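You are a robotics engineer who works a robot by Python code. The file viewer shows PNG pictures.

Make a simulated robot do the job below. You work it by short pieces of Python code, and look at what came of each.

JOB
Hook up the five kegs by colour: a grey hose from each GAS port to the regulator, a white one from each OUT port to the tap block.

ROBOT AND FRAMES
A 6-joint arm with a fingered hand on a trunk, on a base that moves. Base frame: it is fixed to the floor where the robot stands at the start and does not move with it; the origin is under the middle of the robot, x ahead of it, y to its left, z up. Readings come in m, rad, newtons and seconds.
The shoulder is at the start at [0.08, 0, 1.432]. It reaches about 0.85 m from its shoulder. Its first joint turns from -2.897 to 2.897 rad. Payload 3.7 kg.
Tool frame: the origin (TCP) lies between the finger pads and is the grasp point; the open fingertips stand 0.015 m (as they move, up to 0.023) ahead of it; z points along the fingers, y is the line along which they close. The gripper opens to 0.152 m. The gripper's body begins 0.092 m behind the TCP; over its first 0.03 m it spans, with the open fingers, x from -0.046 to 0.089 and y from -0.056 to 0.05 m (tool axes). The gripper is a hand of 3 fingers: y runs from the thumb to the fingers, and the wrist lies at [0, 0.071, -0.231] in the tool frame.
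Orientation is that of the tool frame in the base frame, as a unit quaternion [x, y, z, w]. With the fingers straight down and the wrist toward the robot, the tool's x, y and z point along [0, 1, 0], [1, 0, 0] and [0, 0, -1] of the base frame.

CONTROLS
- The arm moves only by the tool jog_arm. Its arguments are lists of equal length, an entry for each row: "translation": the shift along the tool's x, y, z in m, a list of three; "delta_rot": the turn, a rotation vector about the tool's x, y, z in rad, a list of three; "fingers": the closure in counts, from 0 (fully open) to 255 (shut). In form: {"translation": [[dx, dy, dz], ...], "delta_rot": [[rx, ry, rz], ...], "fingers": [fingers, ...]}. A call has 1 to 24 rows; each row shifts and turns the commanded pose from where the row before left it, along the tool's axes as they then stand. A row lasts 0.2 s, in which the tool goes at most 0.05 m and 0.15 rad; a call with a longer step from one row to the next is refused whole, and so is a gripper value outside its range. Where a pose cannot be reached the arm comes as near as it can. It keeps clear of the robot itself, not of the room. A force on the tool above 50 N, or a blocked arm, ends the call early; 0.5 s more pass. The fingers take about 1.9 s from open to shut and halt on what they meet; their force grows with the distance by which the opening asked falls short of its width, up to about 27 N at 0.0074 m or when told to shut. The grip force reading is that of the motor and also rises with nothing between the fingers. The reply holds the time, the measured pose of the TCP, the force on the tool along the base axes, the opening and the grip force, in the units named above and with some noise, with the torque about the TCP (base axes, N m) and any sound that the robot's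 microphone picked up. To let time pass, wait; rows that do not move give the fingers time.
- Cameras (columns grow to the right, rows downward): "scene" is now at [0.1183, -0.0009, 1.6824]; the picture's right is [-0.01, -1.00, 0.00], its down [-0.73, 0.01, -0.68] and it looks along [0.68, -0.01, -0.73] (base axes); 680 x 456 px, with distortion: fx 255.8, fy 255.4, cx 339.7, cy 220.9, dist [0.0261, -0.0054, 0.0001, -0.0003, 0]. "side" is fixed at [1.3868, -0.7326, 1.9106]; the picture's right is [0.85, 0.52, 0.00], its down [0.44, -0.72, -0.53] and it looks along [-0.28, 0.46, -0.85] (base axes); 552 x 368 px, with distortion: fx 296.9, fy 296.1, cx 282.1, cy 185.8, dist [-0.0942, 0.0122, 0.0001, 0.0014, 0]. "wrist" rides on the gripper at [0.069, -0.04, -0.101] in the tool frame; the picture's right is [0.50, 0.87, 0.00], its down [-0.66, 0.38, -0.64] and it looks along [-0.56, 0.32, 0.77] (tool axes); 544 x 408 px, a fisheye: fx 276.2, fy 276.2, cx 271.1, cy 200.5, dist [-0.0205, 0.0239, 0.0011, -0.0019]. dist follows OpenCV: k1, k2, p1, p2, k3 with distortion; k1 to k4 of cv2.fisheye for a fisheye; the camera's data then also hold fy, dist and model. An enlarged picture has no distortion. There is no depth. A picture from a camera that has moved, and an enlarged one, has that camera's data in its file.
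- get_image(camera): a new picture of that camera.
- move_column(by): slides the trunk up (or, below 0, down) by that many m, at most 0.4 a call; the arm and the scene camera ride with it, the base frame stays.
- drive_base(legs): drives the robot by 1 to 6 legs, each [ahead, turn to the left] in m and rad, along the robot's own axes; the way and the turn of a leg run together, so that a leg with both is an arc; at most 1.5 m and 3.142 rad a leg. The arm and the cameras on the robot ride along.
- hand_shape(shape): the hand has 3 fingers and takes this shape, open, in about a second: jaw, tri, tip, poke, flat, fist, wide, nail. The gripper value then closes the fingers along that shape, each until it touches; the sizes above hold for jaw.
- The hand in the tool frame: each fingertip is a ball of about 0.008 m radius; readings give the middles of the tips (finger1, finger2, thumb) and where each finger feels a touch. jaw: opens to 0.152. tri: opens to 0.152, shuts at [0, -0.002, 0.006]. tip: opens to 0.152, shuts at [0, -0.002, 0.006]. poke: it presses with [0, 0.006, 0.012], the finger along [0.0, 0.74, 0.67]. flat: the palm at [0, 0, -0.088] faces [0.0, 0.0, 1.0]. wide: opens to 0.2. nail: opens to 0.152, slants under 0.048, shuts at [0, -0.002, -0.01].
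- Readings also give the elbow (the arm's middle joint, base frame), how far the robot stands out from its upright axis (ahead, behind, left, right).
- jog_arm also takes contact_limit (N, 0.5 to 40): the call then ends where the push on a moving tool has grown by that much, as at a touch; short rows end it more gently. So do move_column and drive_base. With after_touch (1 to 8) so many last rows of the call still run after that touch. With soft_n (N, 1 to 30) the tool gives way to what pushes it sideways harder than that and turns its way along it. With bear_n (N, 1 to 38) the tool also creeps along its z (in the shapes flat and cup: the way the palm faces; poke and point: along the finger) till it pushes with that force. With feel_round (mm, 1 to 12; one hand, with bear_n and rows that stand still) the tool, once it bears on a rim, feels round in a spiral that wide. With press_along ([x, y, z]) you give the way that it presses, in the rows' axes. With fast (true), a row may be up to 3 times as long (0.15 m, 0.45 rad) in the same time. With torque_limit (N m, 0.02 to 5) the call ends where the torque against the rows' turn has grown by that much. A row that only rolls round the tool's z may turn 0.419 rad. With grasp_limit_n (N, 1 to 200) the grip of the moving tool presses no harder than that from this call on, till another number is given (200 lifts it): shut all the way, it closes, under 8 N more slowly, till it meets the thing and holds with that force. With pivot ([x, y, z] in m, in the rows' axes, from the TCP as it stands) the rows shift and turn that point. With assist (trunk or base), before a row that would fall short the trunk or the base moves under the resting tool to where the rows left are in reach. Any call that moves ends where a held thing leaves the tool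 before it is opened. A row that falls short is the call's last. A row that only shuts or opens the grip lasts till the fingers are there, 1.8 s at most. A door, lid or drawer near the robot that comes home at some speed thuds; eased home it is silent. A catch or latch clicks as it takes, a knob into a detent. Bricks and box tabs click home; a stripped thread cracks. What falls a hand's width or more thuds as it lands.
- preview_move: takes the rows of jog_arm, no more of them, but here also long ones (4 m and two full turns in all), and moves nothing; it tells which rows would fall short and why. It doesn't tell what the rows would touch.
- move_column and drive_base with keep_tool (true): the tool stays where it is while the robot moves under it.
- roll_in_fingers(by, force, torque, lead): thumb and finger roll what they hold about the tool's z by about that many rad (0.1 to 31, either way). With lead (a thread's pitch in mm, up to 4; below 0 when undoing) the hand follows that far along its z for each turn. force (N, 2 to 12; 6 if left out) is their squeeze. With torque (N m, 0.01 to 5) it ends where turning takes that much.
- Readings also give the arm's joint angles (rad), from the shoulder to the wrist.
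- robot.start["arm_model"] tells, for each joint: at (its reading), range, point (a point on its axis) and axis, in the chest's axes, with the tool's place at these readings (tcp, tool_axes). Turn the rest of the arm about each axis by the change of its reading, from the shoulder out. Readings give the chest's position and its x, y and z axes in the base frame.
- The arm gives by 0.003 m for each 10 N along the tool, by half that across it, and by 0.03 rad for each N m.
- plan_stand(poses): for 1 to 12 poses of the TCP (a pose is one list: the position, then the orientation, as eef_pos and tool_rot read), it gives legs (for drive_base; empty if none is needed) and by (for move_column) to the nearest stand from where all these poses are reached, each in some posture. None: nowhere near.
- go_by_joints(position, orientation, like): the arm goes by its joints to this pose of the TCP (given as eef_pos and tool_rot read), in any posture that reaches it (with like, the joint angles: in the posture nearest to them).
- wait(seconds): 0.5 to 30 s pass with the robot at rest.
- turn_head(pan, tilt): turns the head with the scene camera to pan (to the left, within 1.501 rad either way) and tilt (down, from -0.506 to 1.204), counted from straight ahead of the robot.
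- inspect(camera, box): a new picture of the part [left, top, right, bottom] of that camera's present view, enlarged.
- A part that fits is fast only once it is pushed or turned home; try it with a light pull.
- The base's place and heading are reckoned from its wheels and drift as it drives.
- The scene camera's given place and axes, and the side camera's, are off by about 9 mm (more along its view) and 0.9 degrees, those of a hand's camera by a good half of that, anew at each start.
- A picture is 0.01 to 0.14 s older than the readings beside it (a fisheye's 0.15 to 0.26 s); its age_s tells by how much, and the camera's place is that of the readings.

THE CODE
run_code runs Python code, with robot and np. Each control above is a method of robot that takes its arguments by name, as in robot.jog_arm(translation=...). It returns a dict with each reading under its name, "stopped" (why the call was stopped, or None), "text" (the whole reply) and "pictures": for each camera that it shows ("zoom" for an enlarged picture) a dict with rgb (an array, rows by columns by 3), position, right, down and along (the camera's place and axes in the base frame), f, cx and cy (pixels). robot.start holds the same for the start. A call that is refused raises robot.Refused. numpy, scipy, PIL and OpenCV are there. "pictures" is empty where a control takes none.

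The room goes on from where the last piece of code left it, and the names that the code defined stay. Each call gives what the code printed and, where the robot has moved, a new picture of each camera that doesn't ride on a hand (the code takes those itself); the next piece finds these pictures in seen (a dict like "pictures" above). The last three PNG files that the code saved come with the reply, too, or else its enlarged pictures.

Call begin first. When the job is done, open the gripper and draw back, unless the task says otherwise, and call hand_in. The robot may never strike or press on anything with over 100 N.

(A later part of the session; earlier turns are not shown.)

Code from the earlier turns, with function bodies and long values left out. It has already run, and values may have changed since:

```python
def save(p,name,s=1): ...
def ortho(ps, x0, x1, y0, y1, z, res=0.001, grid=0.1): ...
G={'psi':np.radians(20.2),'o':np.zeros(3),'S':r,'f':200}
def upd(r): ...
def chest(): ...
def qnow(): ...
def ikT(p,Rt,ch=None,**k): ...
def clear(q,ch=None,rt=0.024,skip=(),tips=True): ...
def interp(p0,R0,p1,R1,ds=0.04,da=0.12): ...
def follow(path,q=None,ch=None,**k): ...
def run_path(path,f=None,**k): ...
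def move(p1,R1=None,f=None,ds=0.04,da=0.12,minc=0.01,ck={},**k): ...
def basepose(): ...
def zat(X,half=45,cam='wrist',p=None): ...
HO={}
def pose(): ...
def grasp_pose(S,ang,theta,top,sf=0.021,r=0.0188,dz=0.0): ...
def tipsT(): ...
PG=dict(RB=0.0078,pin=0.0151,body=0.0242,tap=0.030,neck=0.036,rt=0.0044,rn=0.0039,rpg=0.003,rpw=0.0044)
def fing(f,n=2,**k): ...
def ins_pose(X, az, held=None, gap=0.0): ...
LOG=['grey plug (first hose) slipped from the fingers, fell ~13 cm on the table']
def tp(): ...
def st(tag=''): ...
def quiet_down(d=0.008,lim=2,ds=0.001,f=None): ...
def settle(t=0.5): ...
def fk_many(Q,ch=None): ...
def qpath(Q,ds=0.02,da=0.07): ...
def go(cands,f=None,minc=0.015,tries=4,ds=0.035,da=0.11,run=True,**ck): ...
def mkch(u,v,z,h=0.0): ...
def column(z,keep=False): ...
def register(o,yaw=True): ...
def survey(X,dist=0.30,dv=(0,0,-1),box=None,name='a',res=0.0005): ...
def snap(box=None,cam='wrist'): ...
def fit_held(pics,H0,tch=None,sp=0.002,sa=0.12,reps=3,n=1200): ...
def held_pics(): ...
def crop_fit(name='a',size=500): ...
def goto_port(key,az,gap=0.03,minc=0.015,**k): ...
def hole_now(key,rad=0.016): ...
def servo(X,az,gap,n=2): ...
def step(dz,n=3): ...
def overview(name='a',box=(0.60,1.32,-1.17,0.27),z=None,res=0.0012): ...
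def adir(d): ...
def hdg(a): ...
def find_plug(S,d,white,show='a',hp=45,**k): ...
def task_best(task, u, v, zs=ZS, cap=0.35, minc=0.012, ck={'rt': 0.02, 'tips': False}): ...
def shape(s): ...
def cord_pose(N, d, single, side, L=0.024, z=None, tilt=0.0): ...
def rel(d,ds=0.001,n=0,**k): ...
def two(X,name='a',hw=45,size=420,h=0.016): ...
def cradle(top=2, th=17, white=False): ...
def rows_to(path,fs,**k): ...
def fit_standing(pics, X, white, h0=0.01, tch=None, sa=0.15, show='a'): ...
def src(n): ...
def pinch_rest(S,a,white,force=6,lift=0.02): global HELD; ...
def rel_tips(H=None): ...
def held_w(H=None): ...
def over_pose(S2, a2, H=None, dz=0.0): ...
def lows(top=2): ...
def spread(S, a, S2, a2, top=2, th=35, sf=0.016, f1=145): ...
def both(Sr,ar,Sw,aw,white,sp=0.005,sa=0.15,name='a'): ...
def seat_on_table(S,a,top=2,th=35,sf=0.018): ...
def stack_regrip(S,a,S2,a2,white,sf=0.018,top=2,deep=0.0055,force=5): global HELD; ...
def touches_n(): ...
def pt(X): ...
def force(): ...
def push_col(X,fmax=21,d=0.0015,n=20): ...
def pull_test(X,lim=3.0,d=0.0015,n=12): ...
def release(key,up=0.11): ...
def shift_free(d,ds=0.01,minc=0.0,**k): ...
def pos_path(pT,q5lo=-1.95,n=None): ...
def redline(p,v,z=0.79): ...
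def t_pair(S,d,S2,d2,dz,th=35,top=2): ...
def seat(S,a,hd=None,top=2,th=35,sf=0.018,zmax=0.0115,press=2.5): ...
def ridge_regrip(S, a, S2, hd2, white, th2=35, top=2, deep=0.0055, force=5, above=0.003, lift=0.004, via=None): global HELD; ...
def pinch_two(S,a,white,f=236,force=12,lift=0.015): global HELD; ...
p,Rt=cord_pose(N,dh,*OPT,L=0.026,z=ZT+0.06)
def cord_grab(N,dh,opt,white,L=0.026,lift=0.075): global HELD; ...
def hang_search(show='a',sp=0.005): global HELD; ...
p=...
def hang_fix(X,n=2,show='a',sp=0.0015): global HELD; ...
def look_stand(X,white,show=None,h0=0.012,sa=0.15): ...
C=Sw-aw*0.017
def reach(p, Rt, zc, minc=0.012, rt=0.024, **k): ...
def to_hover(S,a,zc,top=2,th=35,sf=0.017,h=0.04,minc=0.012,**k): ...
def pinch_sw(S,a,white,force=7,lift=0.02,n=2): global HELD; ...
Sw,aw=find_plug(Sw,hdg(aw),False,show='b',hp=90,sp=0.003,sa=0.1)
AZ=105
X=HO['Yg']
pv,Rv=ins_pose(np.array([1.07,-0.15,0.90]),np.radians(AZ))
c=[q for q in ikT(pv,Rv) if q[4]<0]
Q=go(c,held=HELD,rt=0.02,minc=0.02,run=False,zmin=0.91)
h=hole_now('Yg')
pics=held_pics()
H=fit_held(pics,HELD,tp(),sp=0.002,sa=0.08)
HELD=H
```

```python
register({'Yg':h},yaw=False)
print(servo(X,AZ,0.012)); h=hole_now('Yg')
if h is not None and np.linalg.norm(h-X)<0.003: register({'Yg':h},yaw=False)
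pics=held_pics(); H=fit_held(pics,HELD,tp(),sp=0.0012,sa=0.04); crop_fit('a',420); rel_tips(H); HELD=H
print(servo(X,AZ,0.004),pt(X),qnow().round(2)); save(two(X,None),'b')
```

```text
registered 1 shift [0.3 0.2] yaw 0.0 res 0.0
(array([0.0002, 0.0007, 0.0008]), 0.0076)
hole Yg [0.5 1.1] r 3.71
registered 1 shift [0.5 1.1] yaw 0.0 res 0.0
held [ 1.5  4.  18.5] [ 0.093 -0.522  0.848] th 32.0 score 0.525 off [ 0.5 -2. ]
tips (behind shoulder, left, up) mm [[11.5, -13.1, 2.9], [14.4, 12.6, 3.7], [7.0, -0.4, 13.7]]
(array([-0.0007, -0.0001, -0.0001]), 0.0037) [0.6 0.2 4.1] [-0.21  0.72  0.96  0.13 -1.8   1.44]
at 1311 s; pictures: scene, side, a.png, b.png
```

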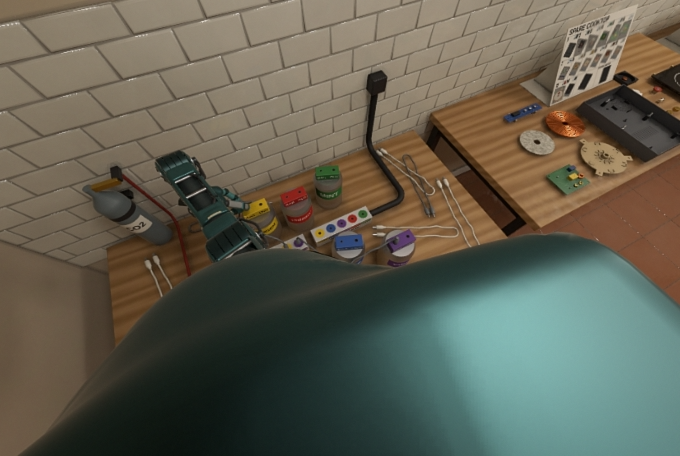

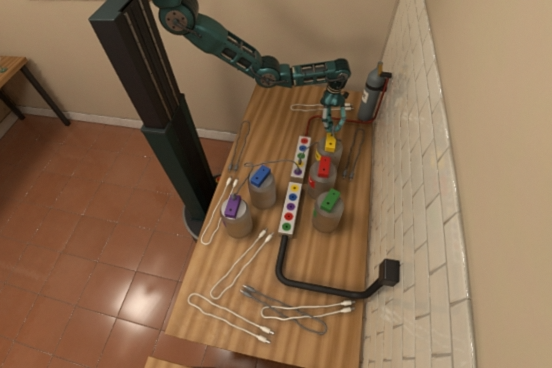

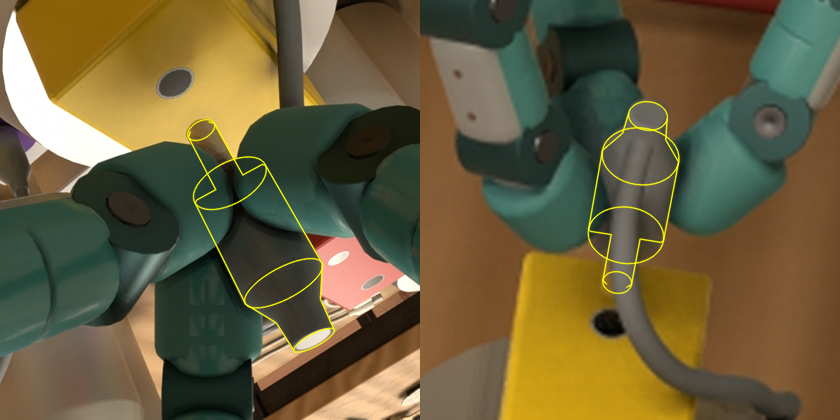

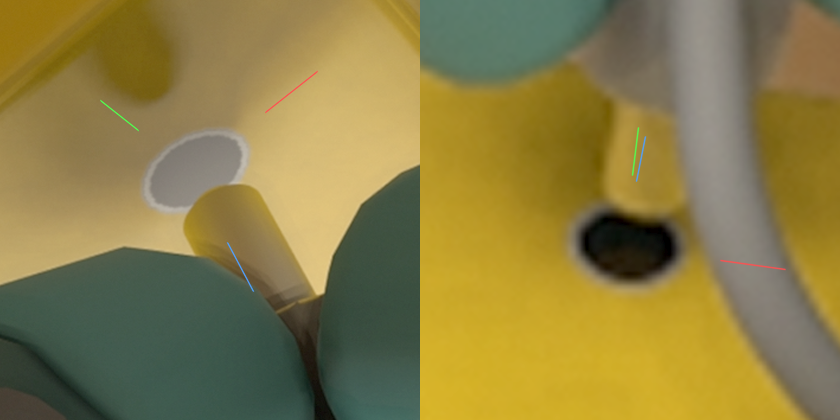

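```python
def sink(X,fmax=4.5,dmax=8.0,d=0.0015,n=14,fl=3.0):
    log=[]; F0,_=force()
    for i in range(n):
        r=upd(robot.move_column(by=-d)); F,r2=force(); F=F-F0*[1,1,0]; z=float(pt(X)[2]); log.append((z,round(float(F[2]),1),round(float(np.hypot(F[0],F[1])),1)))
        if F[2]>fmax or z<-dmax or np.hypot(F[0],F[1])>fl or (z>-2.5 and F[2]>1.5) or r['stopped']: break
    print(log); return z,F
rel([-0.0007,0,0],n=2); z,F=sink(X); st('in'); save(two(X,None),'b')
pics=held_pics(); Ss,as_=fit_standing(pics,X,False,h0=0.015+z/1000,tch=tp())
```

```text
[(2.5, 0.2, 0.3), (0.9, 0.1, 0.4), (-0.4, 0.0, 0.3), (-1.3, 0.1, 0.5), (-2.7, 0.3, 0.9), (-4.0, 1.6, 0.3), (-5.5, 2.8, 0.7), (-5.8, 3.4, 0.7), (-6.7, 4.9, 1.1)]
in z 0.997 tipz [0.9947 0.9976 0.9919] r [0.0153 0.0151 0.0026] tz [0.0058 0.0058 0.0044] [True, True, True] chord 13.8 0.0063 6.4 [-0.5, 0.1, 4.4]
standing: lean [0.7 3. ] shoulder height mm 9.6 score 0.534
at 1322 s; pictures: scene, side, b.png, a.png
```

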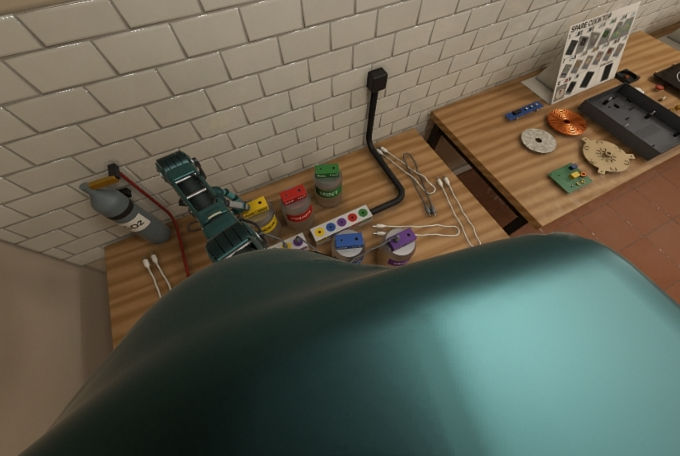

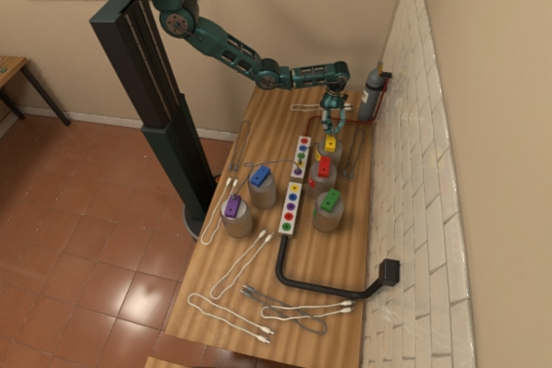

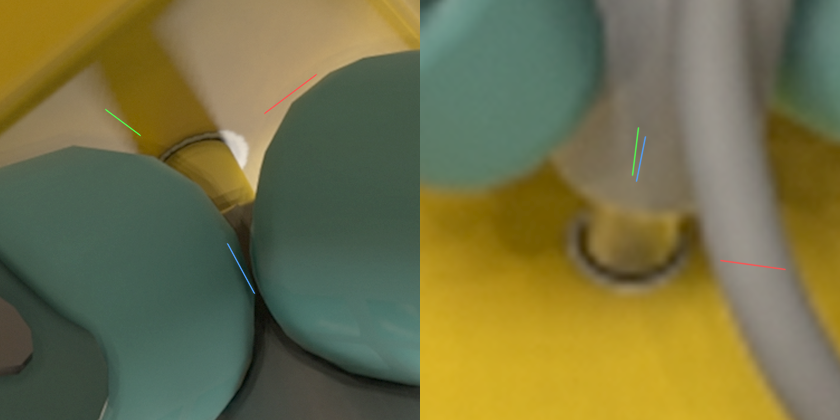

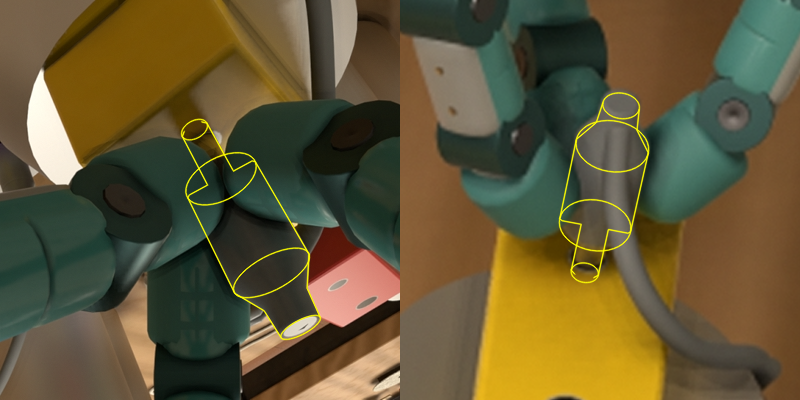

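```python
def reseat(X,az,white,h,th=18,f=219):
    global HELD
    for i in range(4):
        F,_=force()
        if F[2]<1.2: break
        upd(robot.move_column(by=0.0012))
    Hc=cradle(2,th,white); p1,R1=ins_pose(X,np.radians(az),Hc,gap=h-PG['pin']); p0,R0=pose()
    path=interp(p0,R0,p1,R1,0.0015,0.04); qs,wv=follow(path,tips=False,rt=0.02); print('reseat',len(path),wv,qs[-1].round(2) if qs is not None else None)
    if qs is None or wv[0]<0.001: raise Exception('reseat path')
    fing(f,2); st('loose'); rows_to(path+[(p1,R1)]*2,[f]*(len(path)+2),contact_limit=4); st('moved')
    pics=[snap([185,105,345,265]),zat(X+[0,0,0.02],23,'side')]; Ss,as_=fit_standing(pics,X,white,h0=h,show='b')
    e=(Ss-0.0145*as_)-(pose()[0]+pose()[1]@(Hc['S']-0.0145*Hc['a'])); print('off',(e*1000).round(1))
    if np.abs(e).max()>0.006 or np.degrees(np.arccos(-as_[2]))>15: print('ODD'); return False
    if np.abs(e).max()>0.0008: rel(e,n=2)
    fing(255,4,grasp_limit_n=10); fing(255,3,grasp_limit_n=200); st('shut')
    pics=[snap([185,105,345,265]),zat(X+[0,0,0.02],23,'side')]; Ss,as_=fit_standing(pics,X,white,h0=h,tch=tp())
    pp,RR=pose(); HELD={'S':RR.T@(Ss-pp),'a':RR.T@as_,'white':white}; rel_tips(); return True
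reseat(X,AZ,False,0.0096)
```

```text
reseat 8 (0.0446, 'kegY', 'tm', 0) [-0.08  0.7   1.06  0.39 -1.8   1.5 ]
loose z 0.9973 tipz [0.9955 0.9974 0.9823] r [0.0197 0.0195 0.0183] tz [0.0063 0.0077 0.0063] [False, False, True] chord None 0.0207 0.0 [-0.2, 0.6, 1.3]
moved z 1.0032 tipz [1.001  1.001  0.9921] r [0.0189 0.0182 0.0187] tz [0.0056 0.0055 0.0055] [False, False, False] chord None 0.0216 0.0 [-1.0, 0.6, 0.4]
standing: lean [-42.7  -9. ] shoulder height mm 33.3 score 0.407
off [-29.   -6.8  13.7]
ODD
at 1329 s; pictures: scene, side, b.png
```

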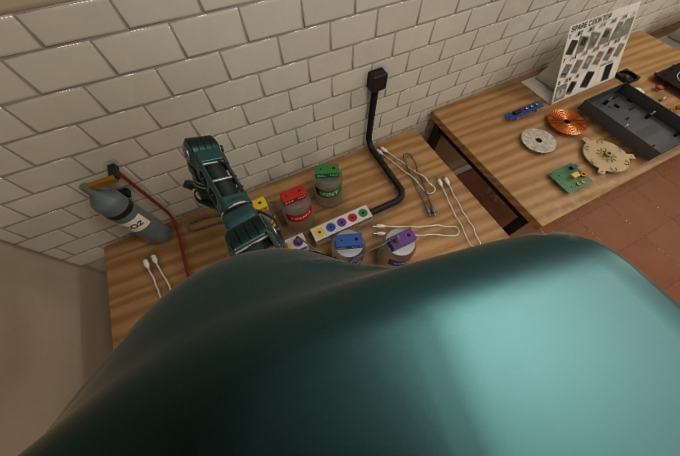

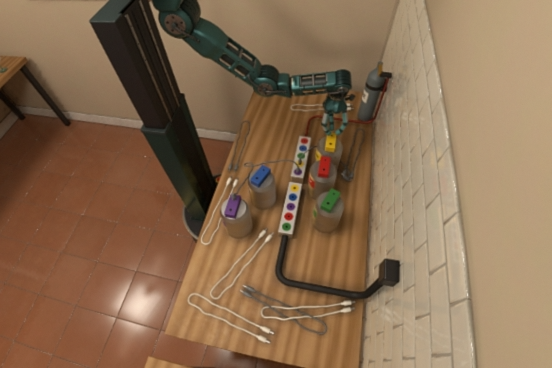

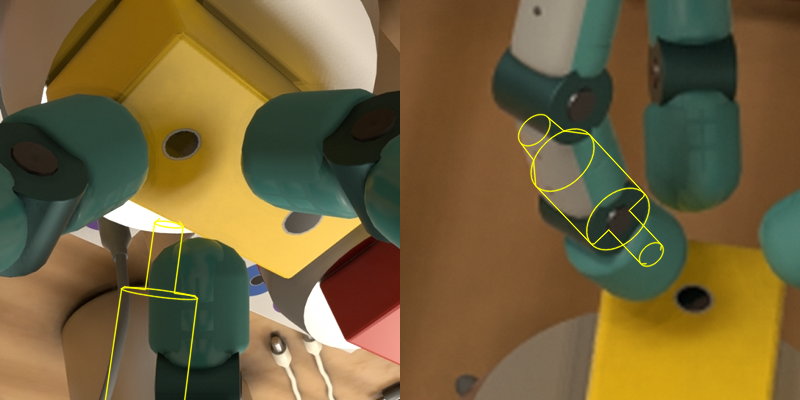

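```python
LOG.append('grey plug toppled out of the yellow keg GAS port during a regrip and fell ~20 cm onto the table')
upd(robot.move_column(by=0.02)); shift_free([-0.02,0.02,0.04])
w=survey((1.17,-0.25),dist=0.36,dv=(0.35,0,-1),box=(0.92,1.32,-0.60,0.05),res=0.0006); save(w,'b',1.5); overview('c')
```

```text
free shift (0.0757, 'kegY', 'tm', 0) [-0.12  0.62  1.37  0.42 -1.95  1.61]
at 1337 s; pictures: scene, side, a.png, b.png, c.png
```

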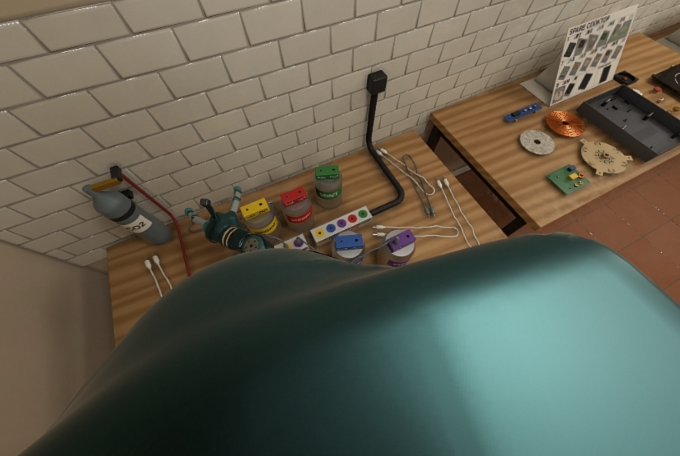

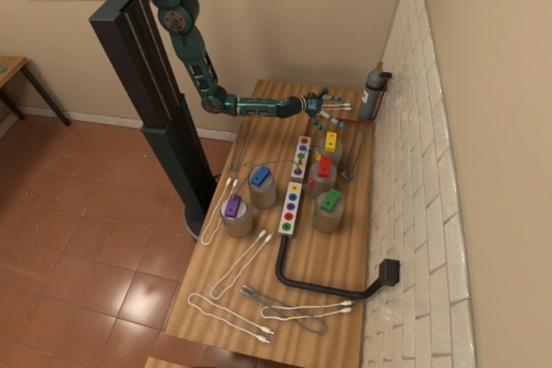

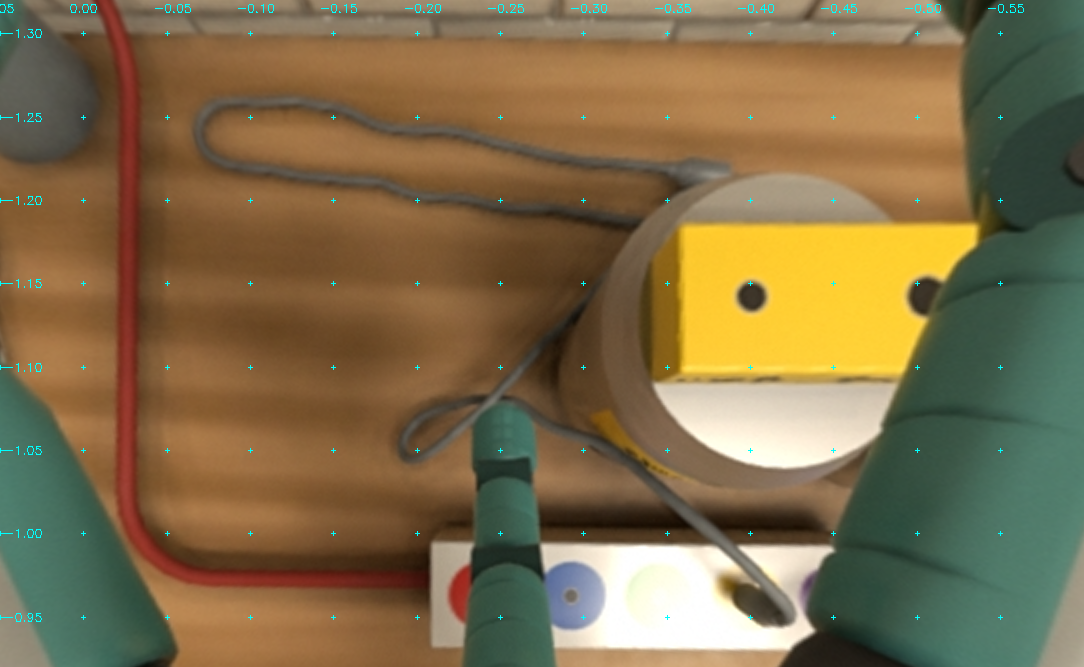

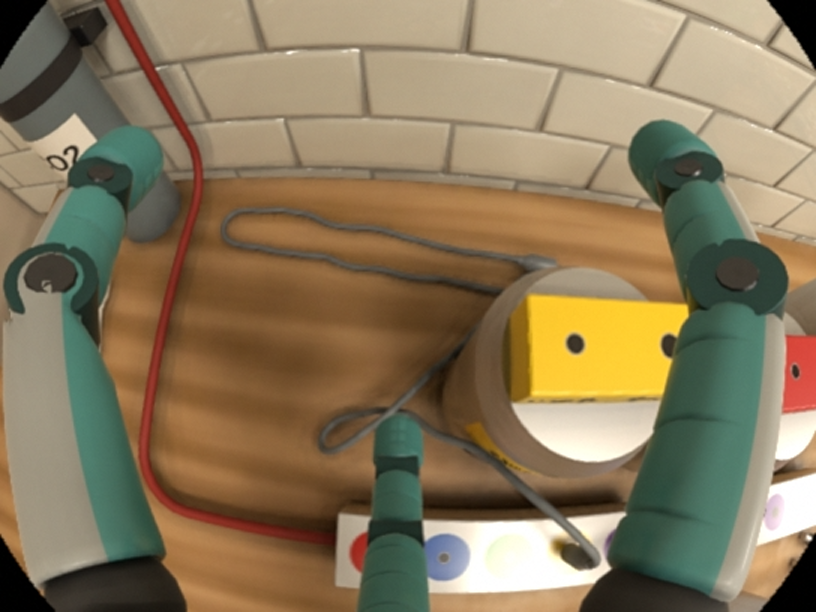

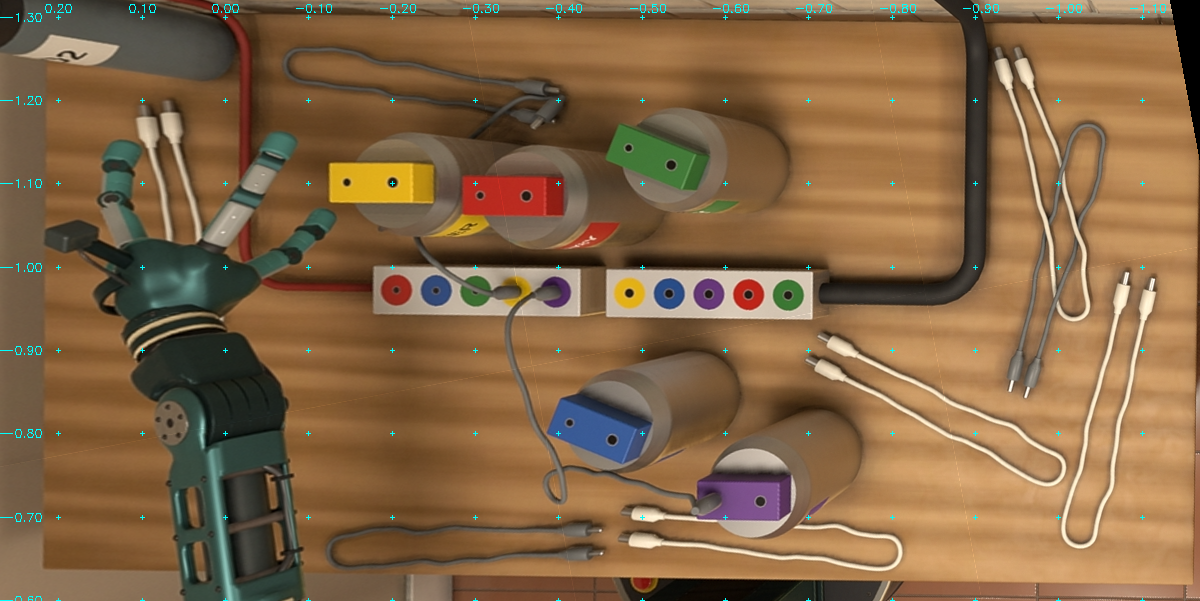

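```python
w1=snap(); A=np.array([1.06,-0.22,0.79]); z1=zat(A,75)
w2=survey((1.06,-0.20),dist=0.26,dv=(0.0,-0.75,-1),box=(0.98,1.2,-0.36,-0.10),res=0.0004,name='c'); z2=zat(A,75)
save(np.hstack([ortho([w1],0.98,1.2,-0.36,-0.10,0.783,0.0004,0.02),ortho([w2],0.98,1.2,-0.36,-0.10,0.783,0.0004,0.02)]),'a'); save(w2,'c',1.3); print(w1['position'],w2['position'])
```

```text
[ 1.05516144 -0.25461189  1.11724844] [ 1.06377003 -0.05295403  0.99037695]
at 1341 s; pictures: scene, side, a.png, c.png
```

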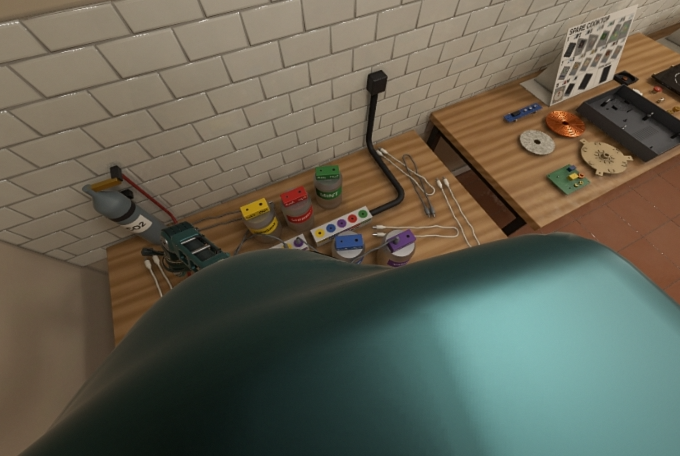

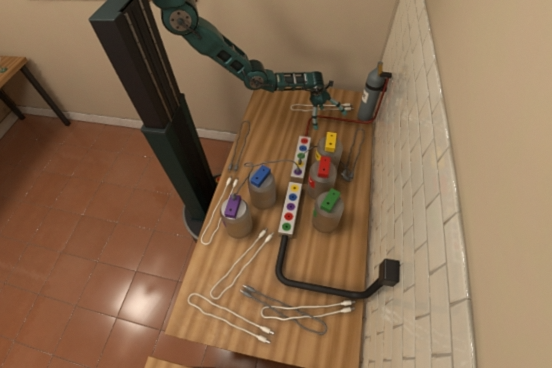

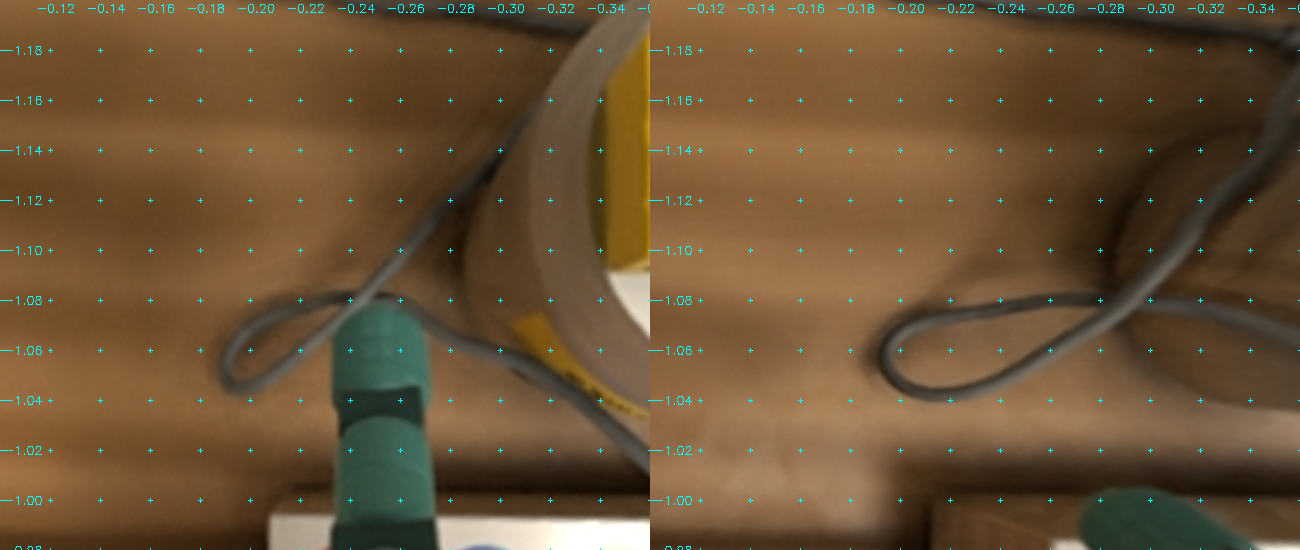

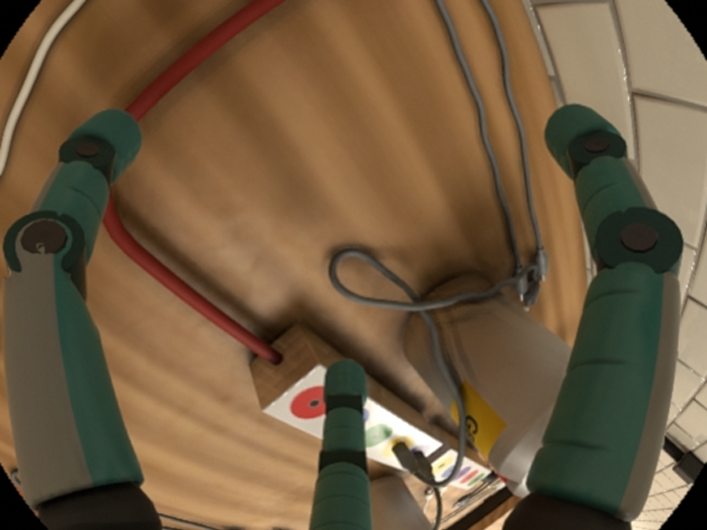

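```python
PC=np.array([1.060,-0.222,0.807]); b=basepose()
for hd in (315,325,335):
  for o in [(s,sd) for s in (0,1,2) for sd in (1,-1)]:
    t=[(o,[cord_pose(PC,hd,*o,L=0,z=0.786),cord_pose(PC,hd,*o,L=0,z=0.85)])]
    r=task_best(t,b[0],b[1],minc=0.004,ck={'rt':0.026,'tips':False,'skip':('table',)})
    if r[3] is not None: print(hd,o,r[0],r[2],clear(r[3][0],mkch(b[0],b[1],r[2]),rt=0.026,tips=False,skip=('table',)),r[3][0].round(2))
```

```text
315 (0, -1) -0.69 1.36 (-0.0317, 'kegY', 'cam') [-0.38  0.46  1.05 -0.49 -0.97 -2.33]
315 (1, 1) -0.05 1.32 (-0.0052, 'blocks', 'f1k1') [-0.43  0.7   0.76 -0.69 -1.59 -1.37]
315 (1, -1) -0.14 1.32 (-0.0089, 'kegY', 'wrist') [-0.16  0.69  0.77  0.69 -1.56  1.42]
315 (2, 1) 0.08 1.36 (-0.0052, 'blocks', 'f2k1') [-0.22  0.43  1.09  0.44 -0.95  2.42]
325 (0, -1) -0.65 1.4 (-0.0278, 'kegY', 'cam') [-0.36  0.48  0.85 -0.43 -0.73 -2.46]
325 (1, 1) -0.07 1.32 (-0.0084, 'blocks', 'f1k1') [-0.44  0.64  0.88 -0.7  -1.53 -1.54]
325 (1, -1) -0.2 1.32 (-0.0076, 'kegY', 'wrist') [-0.16  0.77  0.62  0.67 -1.6   1.24]
325 (2, 1) 0.0 1.28 (-0.0083, 'blocks', 'f2k1') [-0.19  0.45  1.37  0.48 -1.3   2.37]
335 (0, -1) -0.55 1.4 (-0.0189, 'kegY', 'cam') [-0.33  0.46  0.89 -0.25 -0.68 -2.75]
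335 (1, 1) 0.0 1.32 (-0.0084, 'blocks', 'f1k1') [-0.43  0.58  0.98 -0.69 -1.45 -1.7 ]
335 (2, 1) 0.0 1.28 (-0.0083, 'blocks', 'f2k1') [-0.18  0.48  1.31  0.57 -1.38  2.19]
at 1341 s; pictures: none, as the robot has not moved
```

```python
PC=np.array([1.060,-0.170,0.79])
for hd in (0,15,-15):
  for o in [(s,-1) for s in (0,1,2)]:
    t=[(o,[cord_pose(PC,hd,*o,L=0,z=0.785),cord_pose(PC,hd,*o,L=0,z=0.85)])]
    r=task_best(t,b[0],b[1],minc=0.004,ck={'rt':0.04,'tips':False,'skip':('table',)})
    if r[3] is not None: print(hd,o,r[0],r[2],clear(r[3][0],mkch(b[0],b[1],r[2]),rt=0.04,tips=False,skip=('table',)),r[3][0].round(2))
```

```text
0 (0, -1) 0.06 1.4 (0.0241, 'red', 'f2m') [-0.38  0.54  0.74  0.17 -0.59  2.89]
15 (0, -1) 0.28 1.36 (0.0189, 'red', 'f2m') [-0.34  0.5   0.98  0.38 -0.86  2.54]
15 (2, -1) 0.14 1.28 (0.0188, 'red', 'f1m') [-0.53  0.8   0.7  -0.67 -1.69 -1.32]
-15 (0, -1) 0.07 1.4 (0.0288, 'blocks', 'f1k1') [-0.42  0.54  0.74 -0.18 -0.59 -2.87]
at 1341 s; pictures: none, as the robot has not moved
```

```python
shift_free([0,0,0.04]); shape('nail'); fing(165)
tipL=np.array([1.062,-0.208,0.79]); hd=14
rt_=np.hypot(*np.array(G['S']['fingertips'])[0,:2]); print('r',rt_,G['S']['fingertips'])
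PC=tipL+adir(hd+90)*rt_; p,Rt=cord_pose(PC,hd,0,-1,L=0,z=0.85); p[:2]=PC[:2]
reach(p,Rt,1.38,rt=0.04); print(tipsT().round(4))
w=snap(); im=ortho([w],0.98,1.16,-0.32,-0.10,0.785,0.0003,0.02); save(im,'a'); save(w,'b',1.2)
```

```text
free shift (0.1041, 'blocks', 'f2m', 0) [-0.42  0.5   1.07  0.47 -1.28  1.36]
r 0.034320984834354626 [[0.0297, 0.0172, -0.0062], [-0.0303, 0.0174, -0.0063], [0.0002, -0.0352, -0.0059]]
posture [[-0.3, 0.44, 1.24, 0.32, -1.05, 2.63]]
[[ 1.0628 -0.2093  0.8523]
 [ 1.0206 -0.1653  0.8522]
 [ 1.0795 -0.1505  0.8518]]
at 1351 s; pictures: scene, side, a.png, b.png
```

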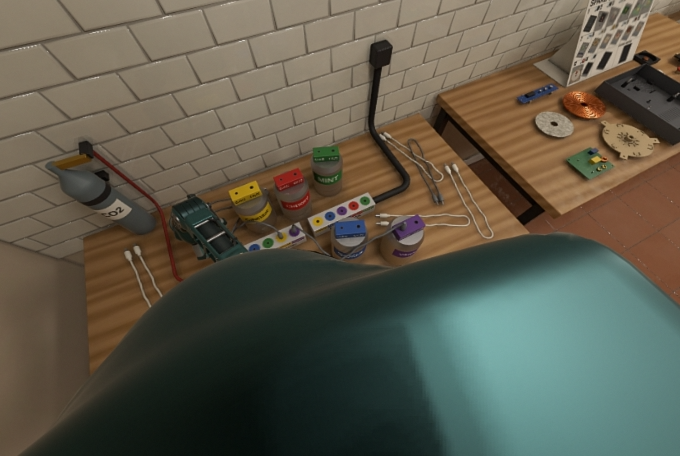

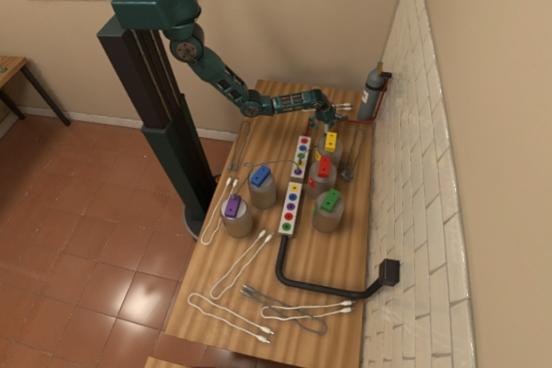

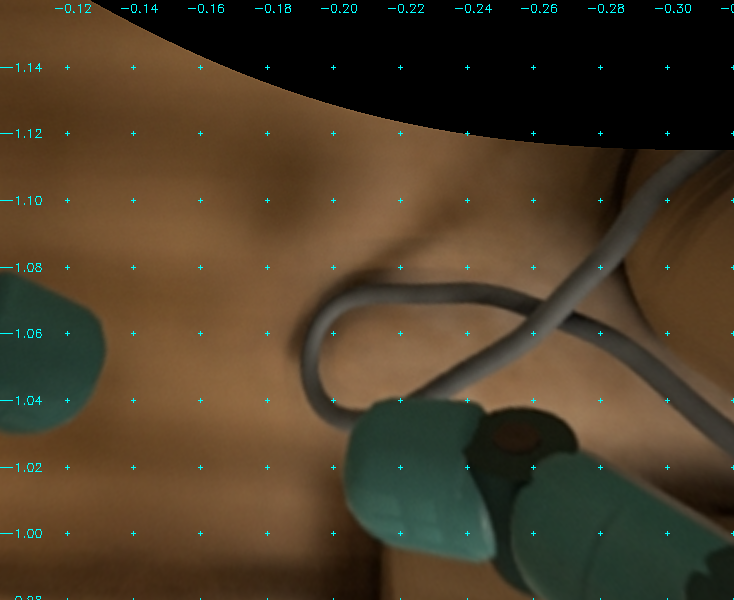

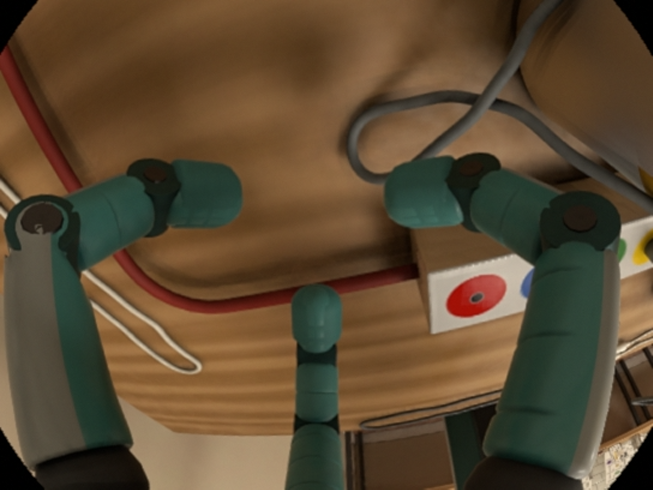

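```python
rel([-0.002,0.003,0],n=1); move(pose()[0]-[0,0,0.04],ds=0.008,minc=-1,contact_limit=3); quiet_down(0.03,2.5,0.002); st('down')
im0=snap()['rgb']
fing(195,3,bear_n=2); st('195')
fing(255,6,grasp_limit_n=8,bear_n=3); st('shut')
rel([0,0.01,0.04],0.005,contact_limit=3); settle(); st('up')
save(np.hstack([im0,snap()['rgb']]),'a')
```

```text
down z 0.7832 tipz [0.7895 0.7893 0.789 ] r [0.0355 0.0349 0.0352] tz [-0.006  -0.0063 -0.0059] [False, False, False] chord None 0.0534 0.1 [0.4, 0.3, 0.3]
195 z 0.7814 tipz [0.7912 0.7904 0.791 ] r [0.0257 0.0256 0.026 ] tz [-0.0096 -0.0092 -0.0097] [False, False, False] chord None 0.0354 0.0 [-0.9, 0.5, 0.9]
shut z 0.781 tipz [0.7928 0.7893 0.7902] r [0.0092 0.0063 0.0063] tz [-0.0117 -0.0083 -0.0092] [False, False, False] chord None 0.0 7.9 [-0.3, -0.7, 2.8]
up z 0.8204 tipz [0.8321 0.8286 0.8296] r [0.0092 0.0063 0.0063] tz [-0.0117 -0.0083 -0.0092] [False, False, False] chord None 0.0 8.3 [0.3, 0.2, -0.3]
at 1365 s; pictures: scene, side, a.png
```

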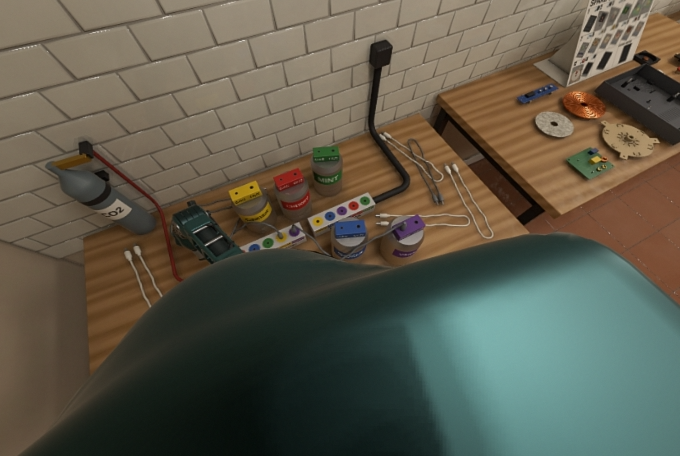

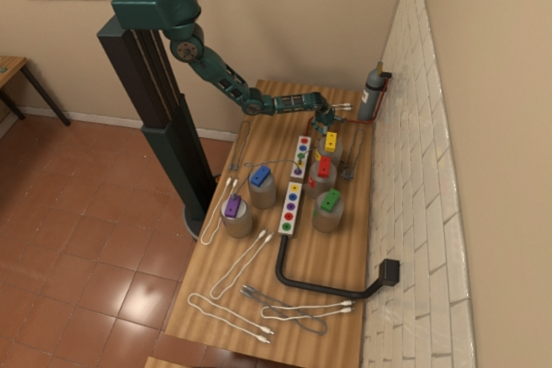

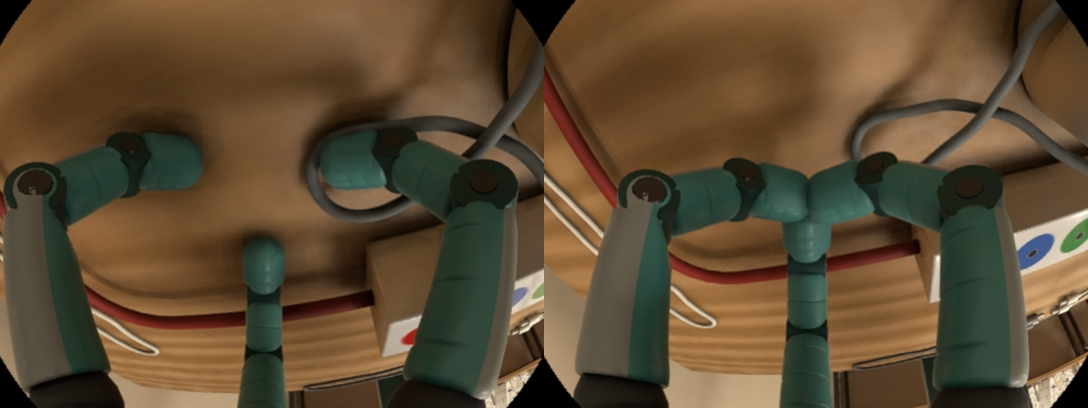

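```python
fing(192); e=np.array([1.0605,-0.2065,0])-tipsT()[0]; e[2]=0; rel(e,0.004,n=2)
quiet_down(0.045,2.5,0.002)
def press_to(fz=3.0,n=6,d=0.001):
    for i in range(n):
        r=step(-d,2); F=r.get('mean force',r['wrist_force'])
        if F[2]>fz: break
press_to(3); st('down'); im0=snap()['rgb']
fing(255,6,grasp_limit_n=10,bear_n=4); st('shut'); im1=snap()['rgb']
rel([0,0.005,0.03],0.005,contact_limit=3); settle(); st('up')
save(np.hstack([im0[60:340,150:500],im1[60:340,150:500],snap()['rgb'][60:340,150:500]]),'a',1.2)
```

```text
down z 0.7829 tipz [0.7936 0.793  0.7934] r [0.0275 0.027  0.0276] tz [-0.0104 -0.0104 -0.0106] [False, False, False] chord None 0.0374 0.0 [1.4, -0.5, 5.1]
shut z 0.7817 tipz [0.7938 0.7896 0.7893] r [0.0125 0.0091 0.0028] tz [-0.012  -0.0079 -0.0076] [False, False, False] chord None 0.0 0.1 [-1.6, -0.3, 4.0]
up z 0.8077 tipz [0.8199 0.8164 0.8166] r [0.0105 0.0076 0.0025] tz [-0.0121 -0.0087 -0.0089] [False, False, False] chord None 0.0 10.3 [0.0, 0.2, 0.1]
at 1380 s; pictures: scene, side, a.png
```

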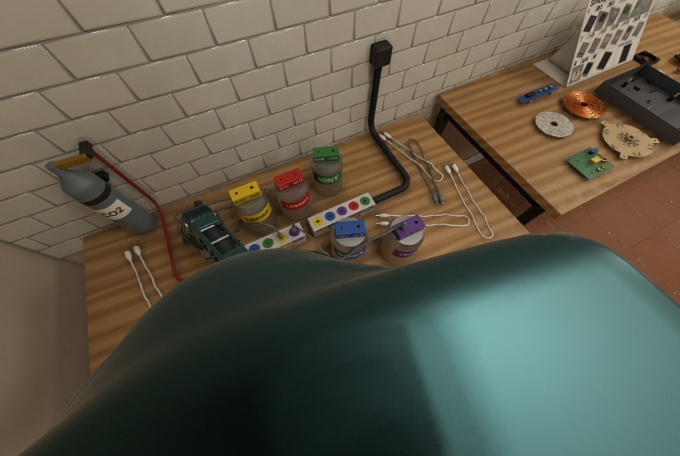

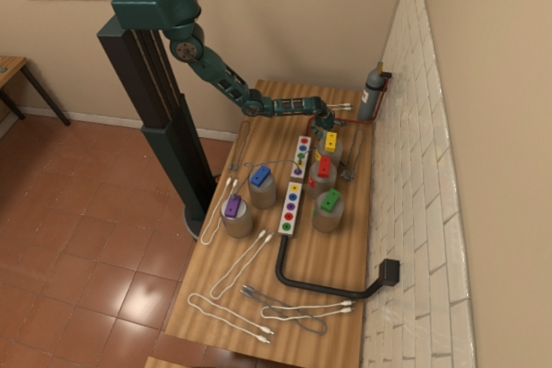

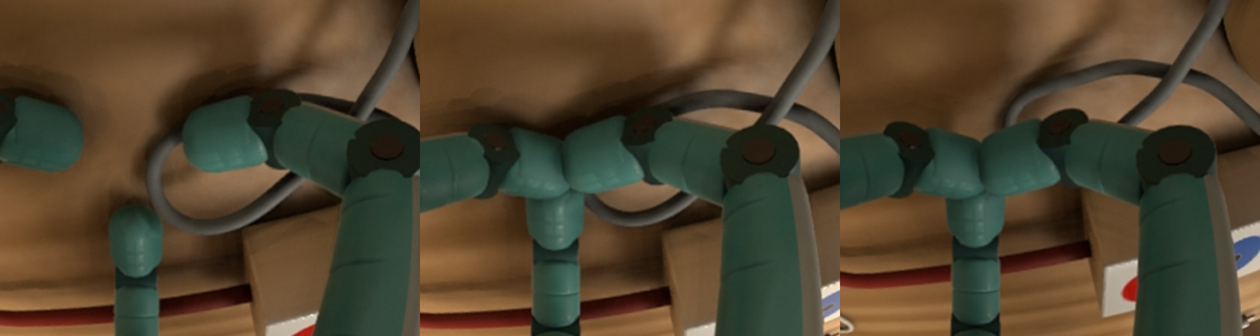

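```python
fing(60); rel([0,0,0.015],0.005); settle(); w1=snap()
rel([0,0.05,0.03],0.01); settle(); w2=snap()
save(np.hstack([ortho([w],0.99,1.12,-0.29,-0.14,0.783,0.00025,0.01) for w in (w1,w2)]),'a'); print(w1['position'],w2['position'])
```

```text
[ 1.12302572 -0.19892777  0.91601733] [ 1.12277661 -0.14980326  0.94620168]
at 1385 s; pictures: scene, side, a.png
```

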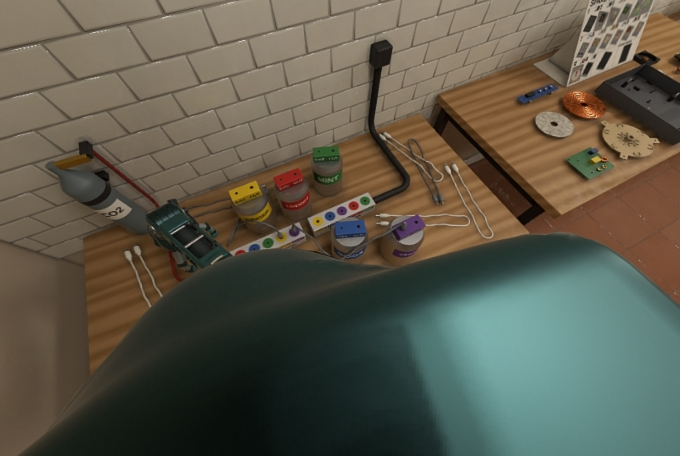

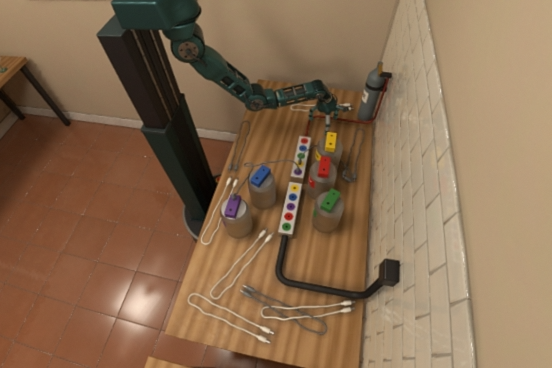

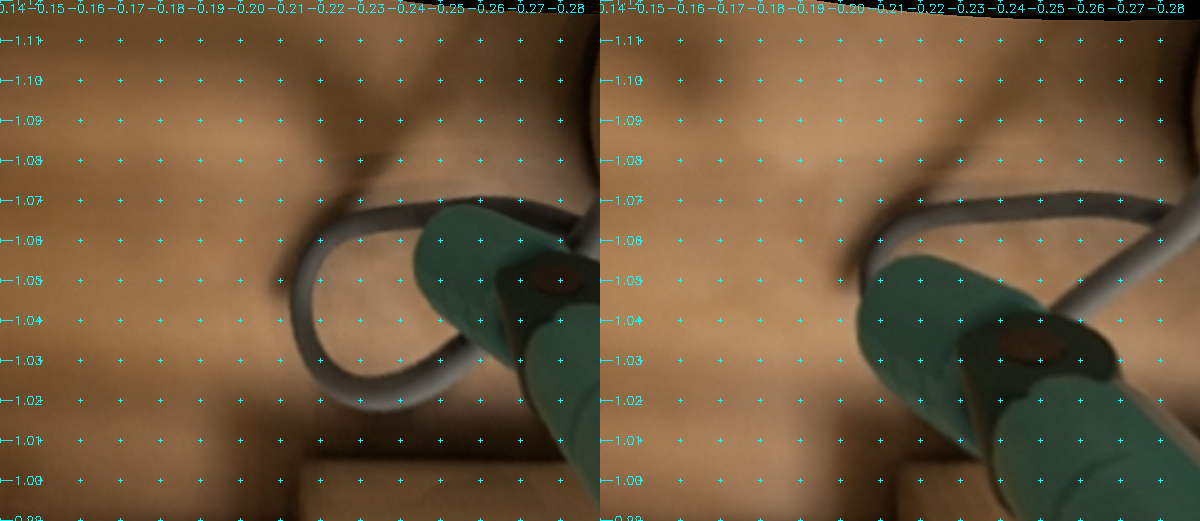

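```python
fing(165); settle(); w=snap(); im1=ortho([w],0.99,1.12,-0.29,-0.14,0.783,0.00025,0.01)
save(im1,'a'); print(tipsT().round(4))
e=np.array([1.051,-0.221,0.789])-tipsT()[0]; q=[q for q in ikT(pose()[0]+e,pose()[1]) if q[4]<0]; print(q,clear(q[0],rt=0.035,tips=False,skip=('table',)))
```

```text
[[ 1.063  -0.162   0.8605]
 [ 1.021  -0.1177  0.8601]
 [ 1.0792 -0.1024  0.8591]]
[array([-0.28626287,  0.42883081,  1.00971687,  0.38298977, -0.83237146,
        2.51454018])] (0.0074, 'red', 'f2m')
at 1388 s; pictures: scene, side, a.png
```

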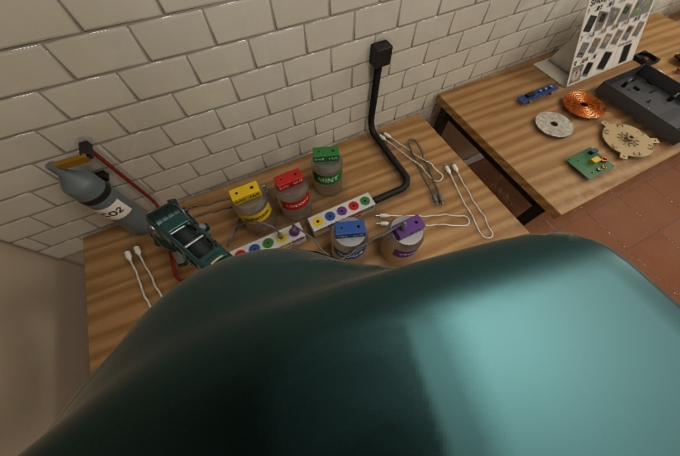

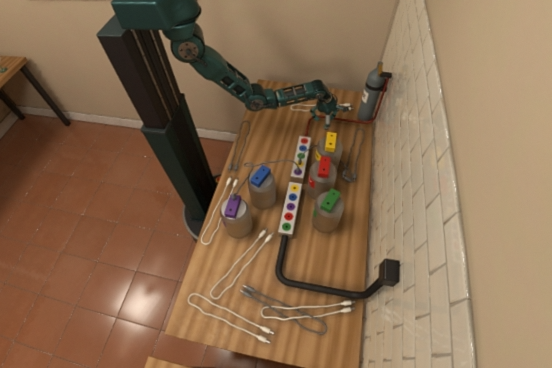

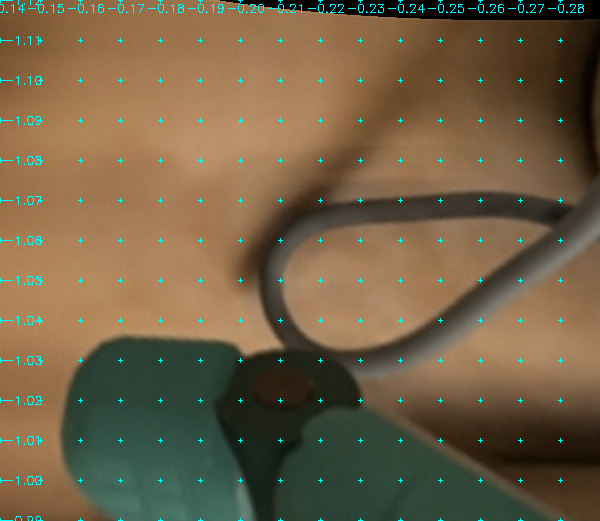

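```python
e=np.array([1.0525,-0.2215,0.0])-tipsT()[0]; e[2]=0; rel(e,0.008,n=2)
move(pose()[0]-[0,0,0.05],ds=0.008,minc=-1,contact_limit=3); quiet_down(0.03,2.5,0.002); press_to(1.0,3,0.0007); st('down'); im0=snap()['rgb']
if tipsT()[0,2]<0.7905:
    r=rel([0.008,0.05,0],0.004,bear_n=1.5); st('raked')
save(np.hstack([im0,snap()['rgb']]),'a')
```

```text
down z 0.7827 tipz [0.7892 0.7874 0.7878] r [0.0344 0.0353 0.0348] tz [-0.0062 -0.0048 -0.0051] [False, True, True] chord None 0.0537 0.0 [-0.8, 0.5, 2.4]
raked z 0.7826 tipz [0.7908 0.7885 0.7875] r [0.0345 0.0349 0.0348] tz [-0.008  -0.0061 -0.0051] [False, True, True] chord None 0.053 0.2 [0.4, 0.3, 0.9]
at 1400 s; pictures: scene, side, a.png
```

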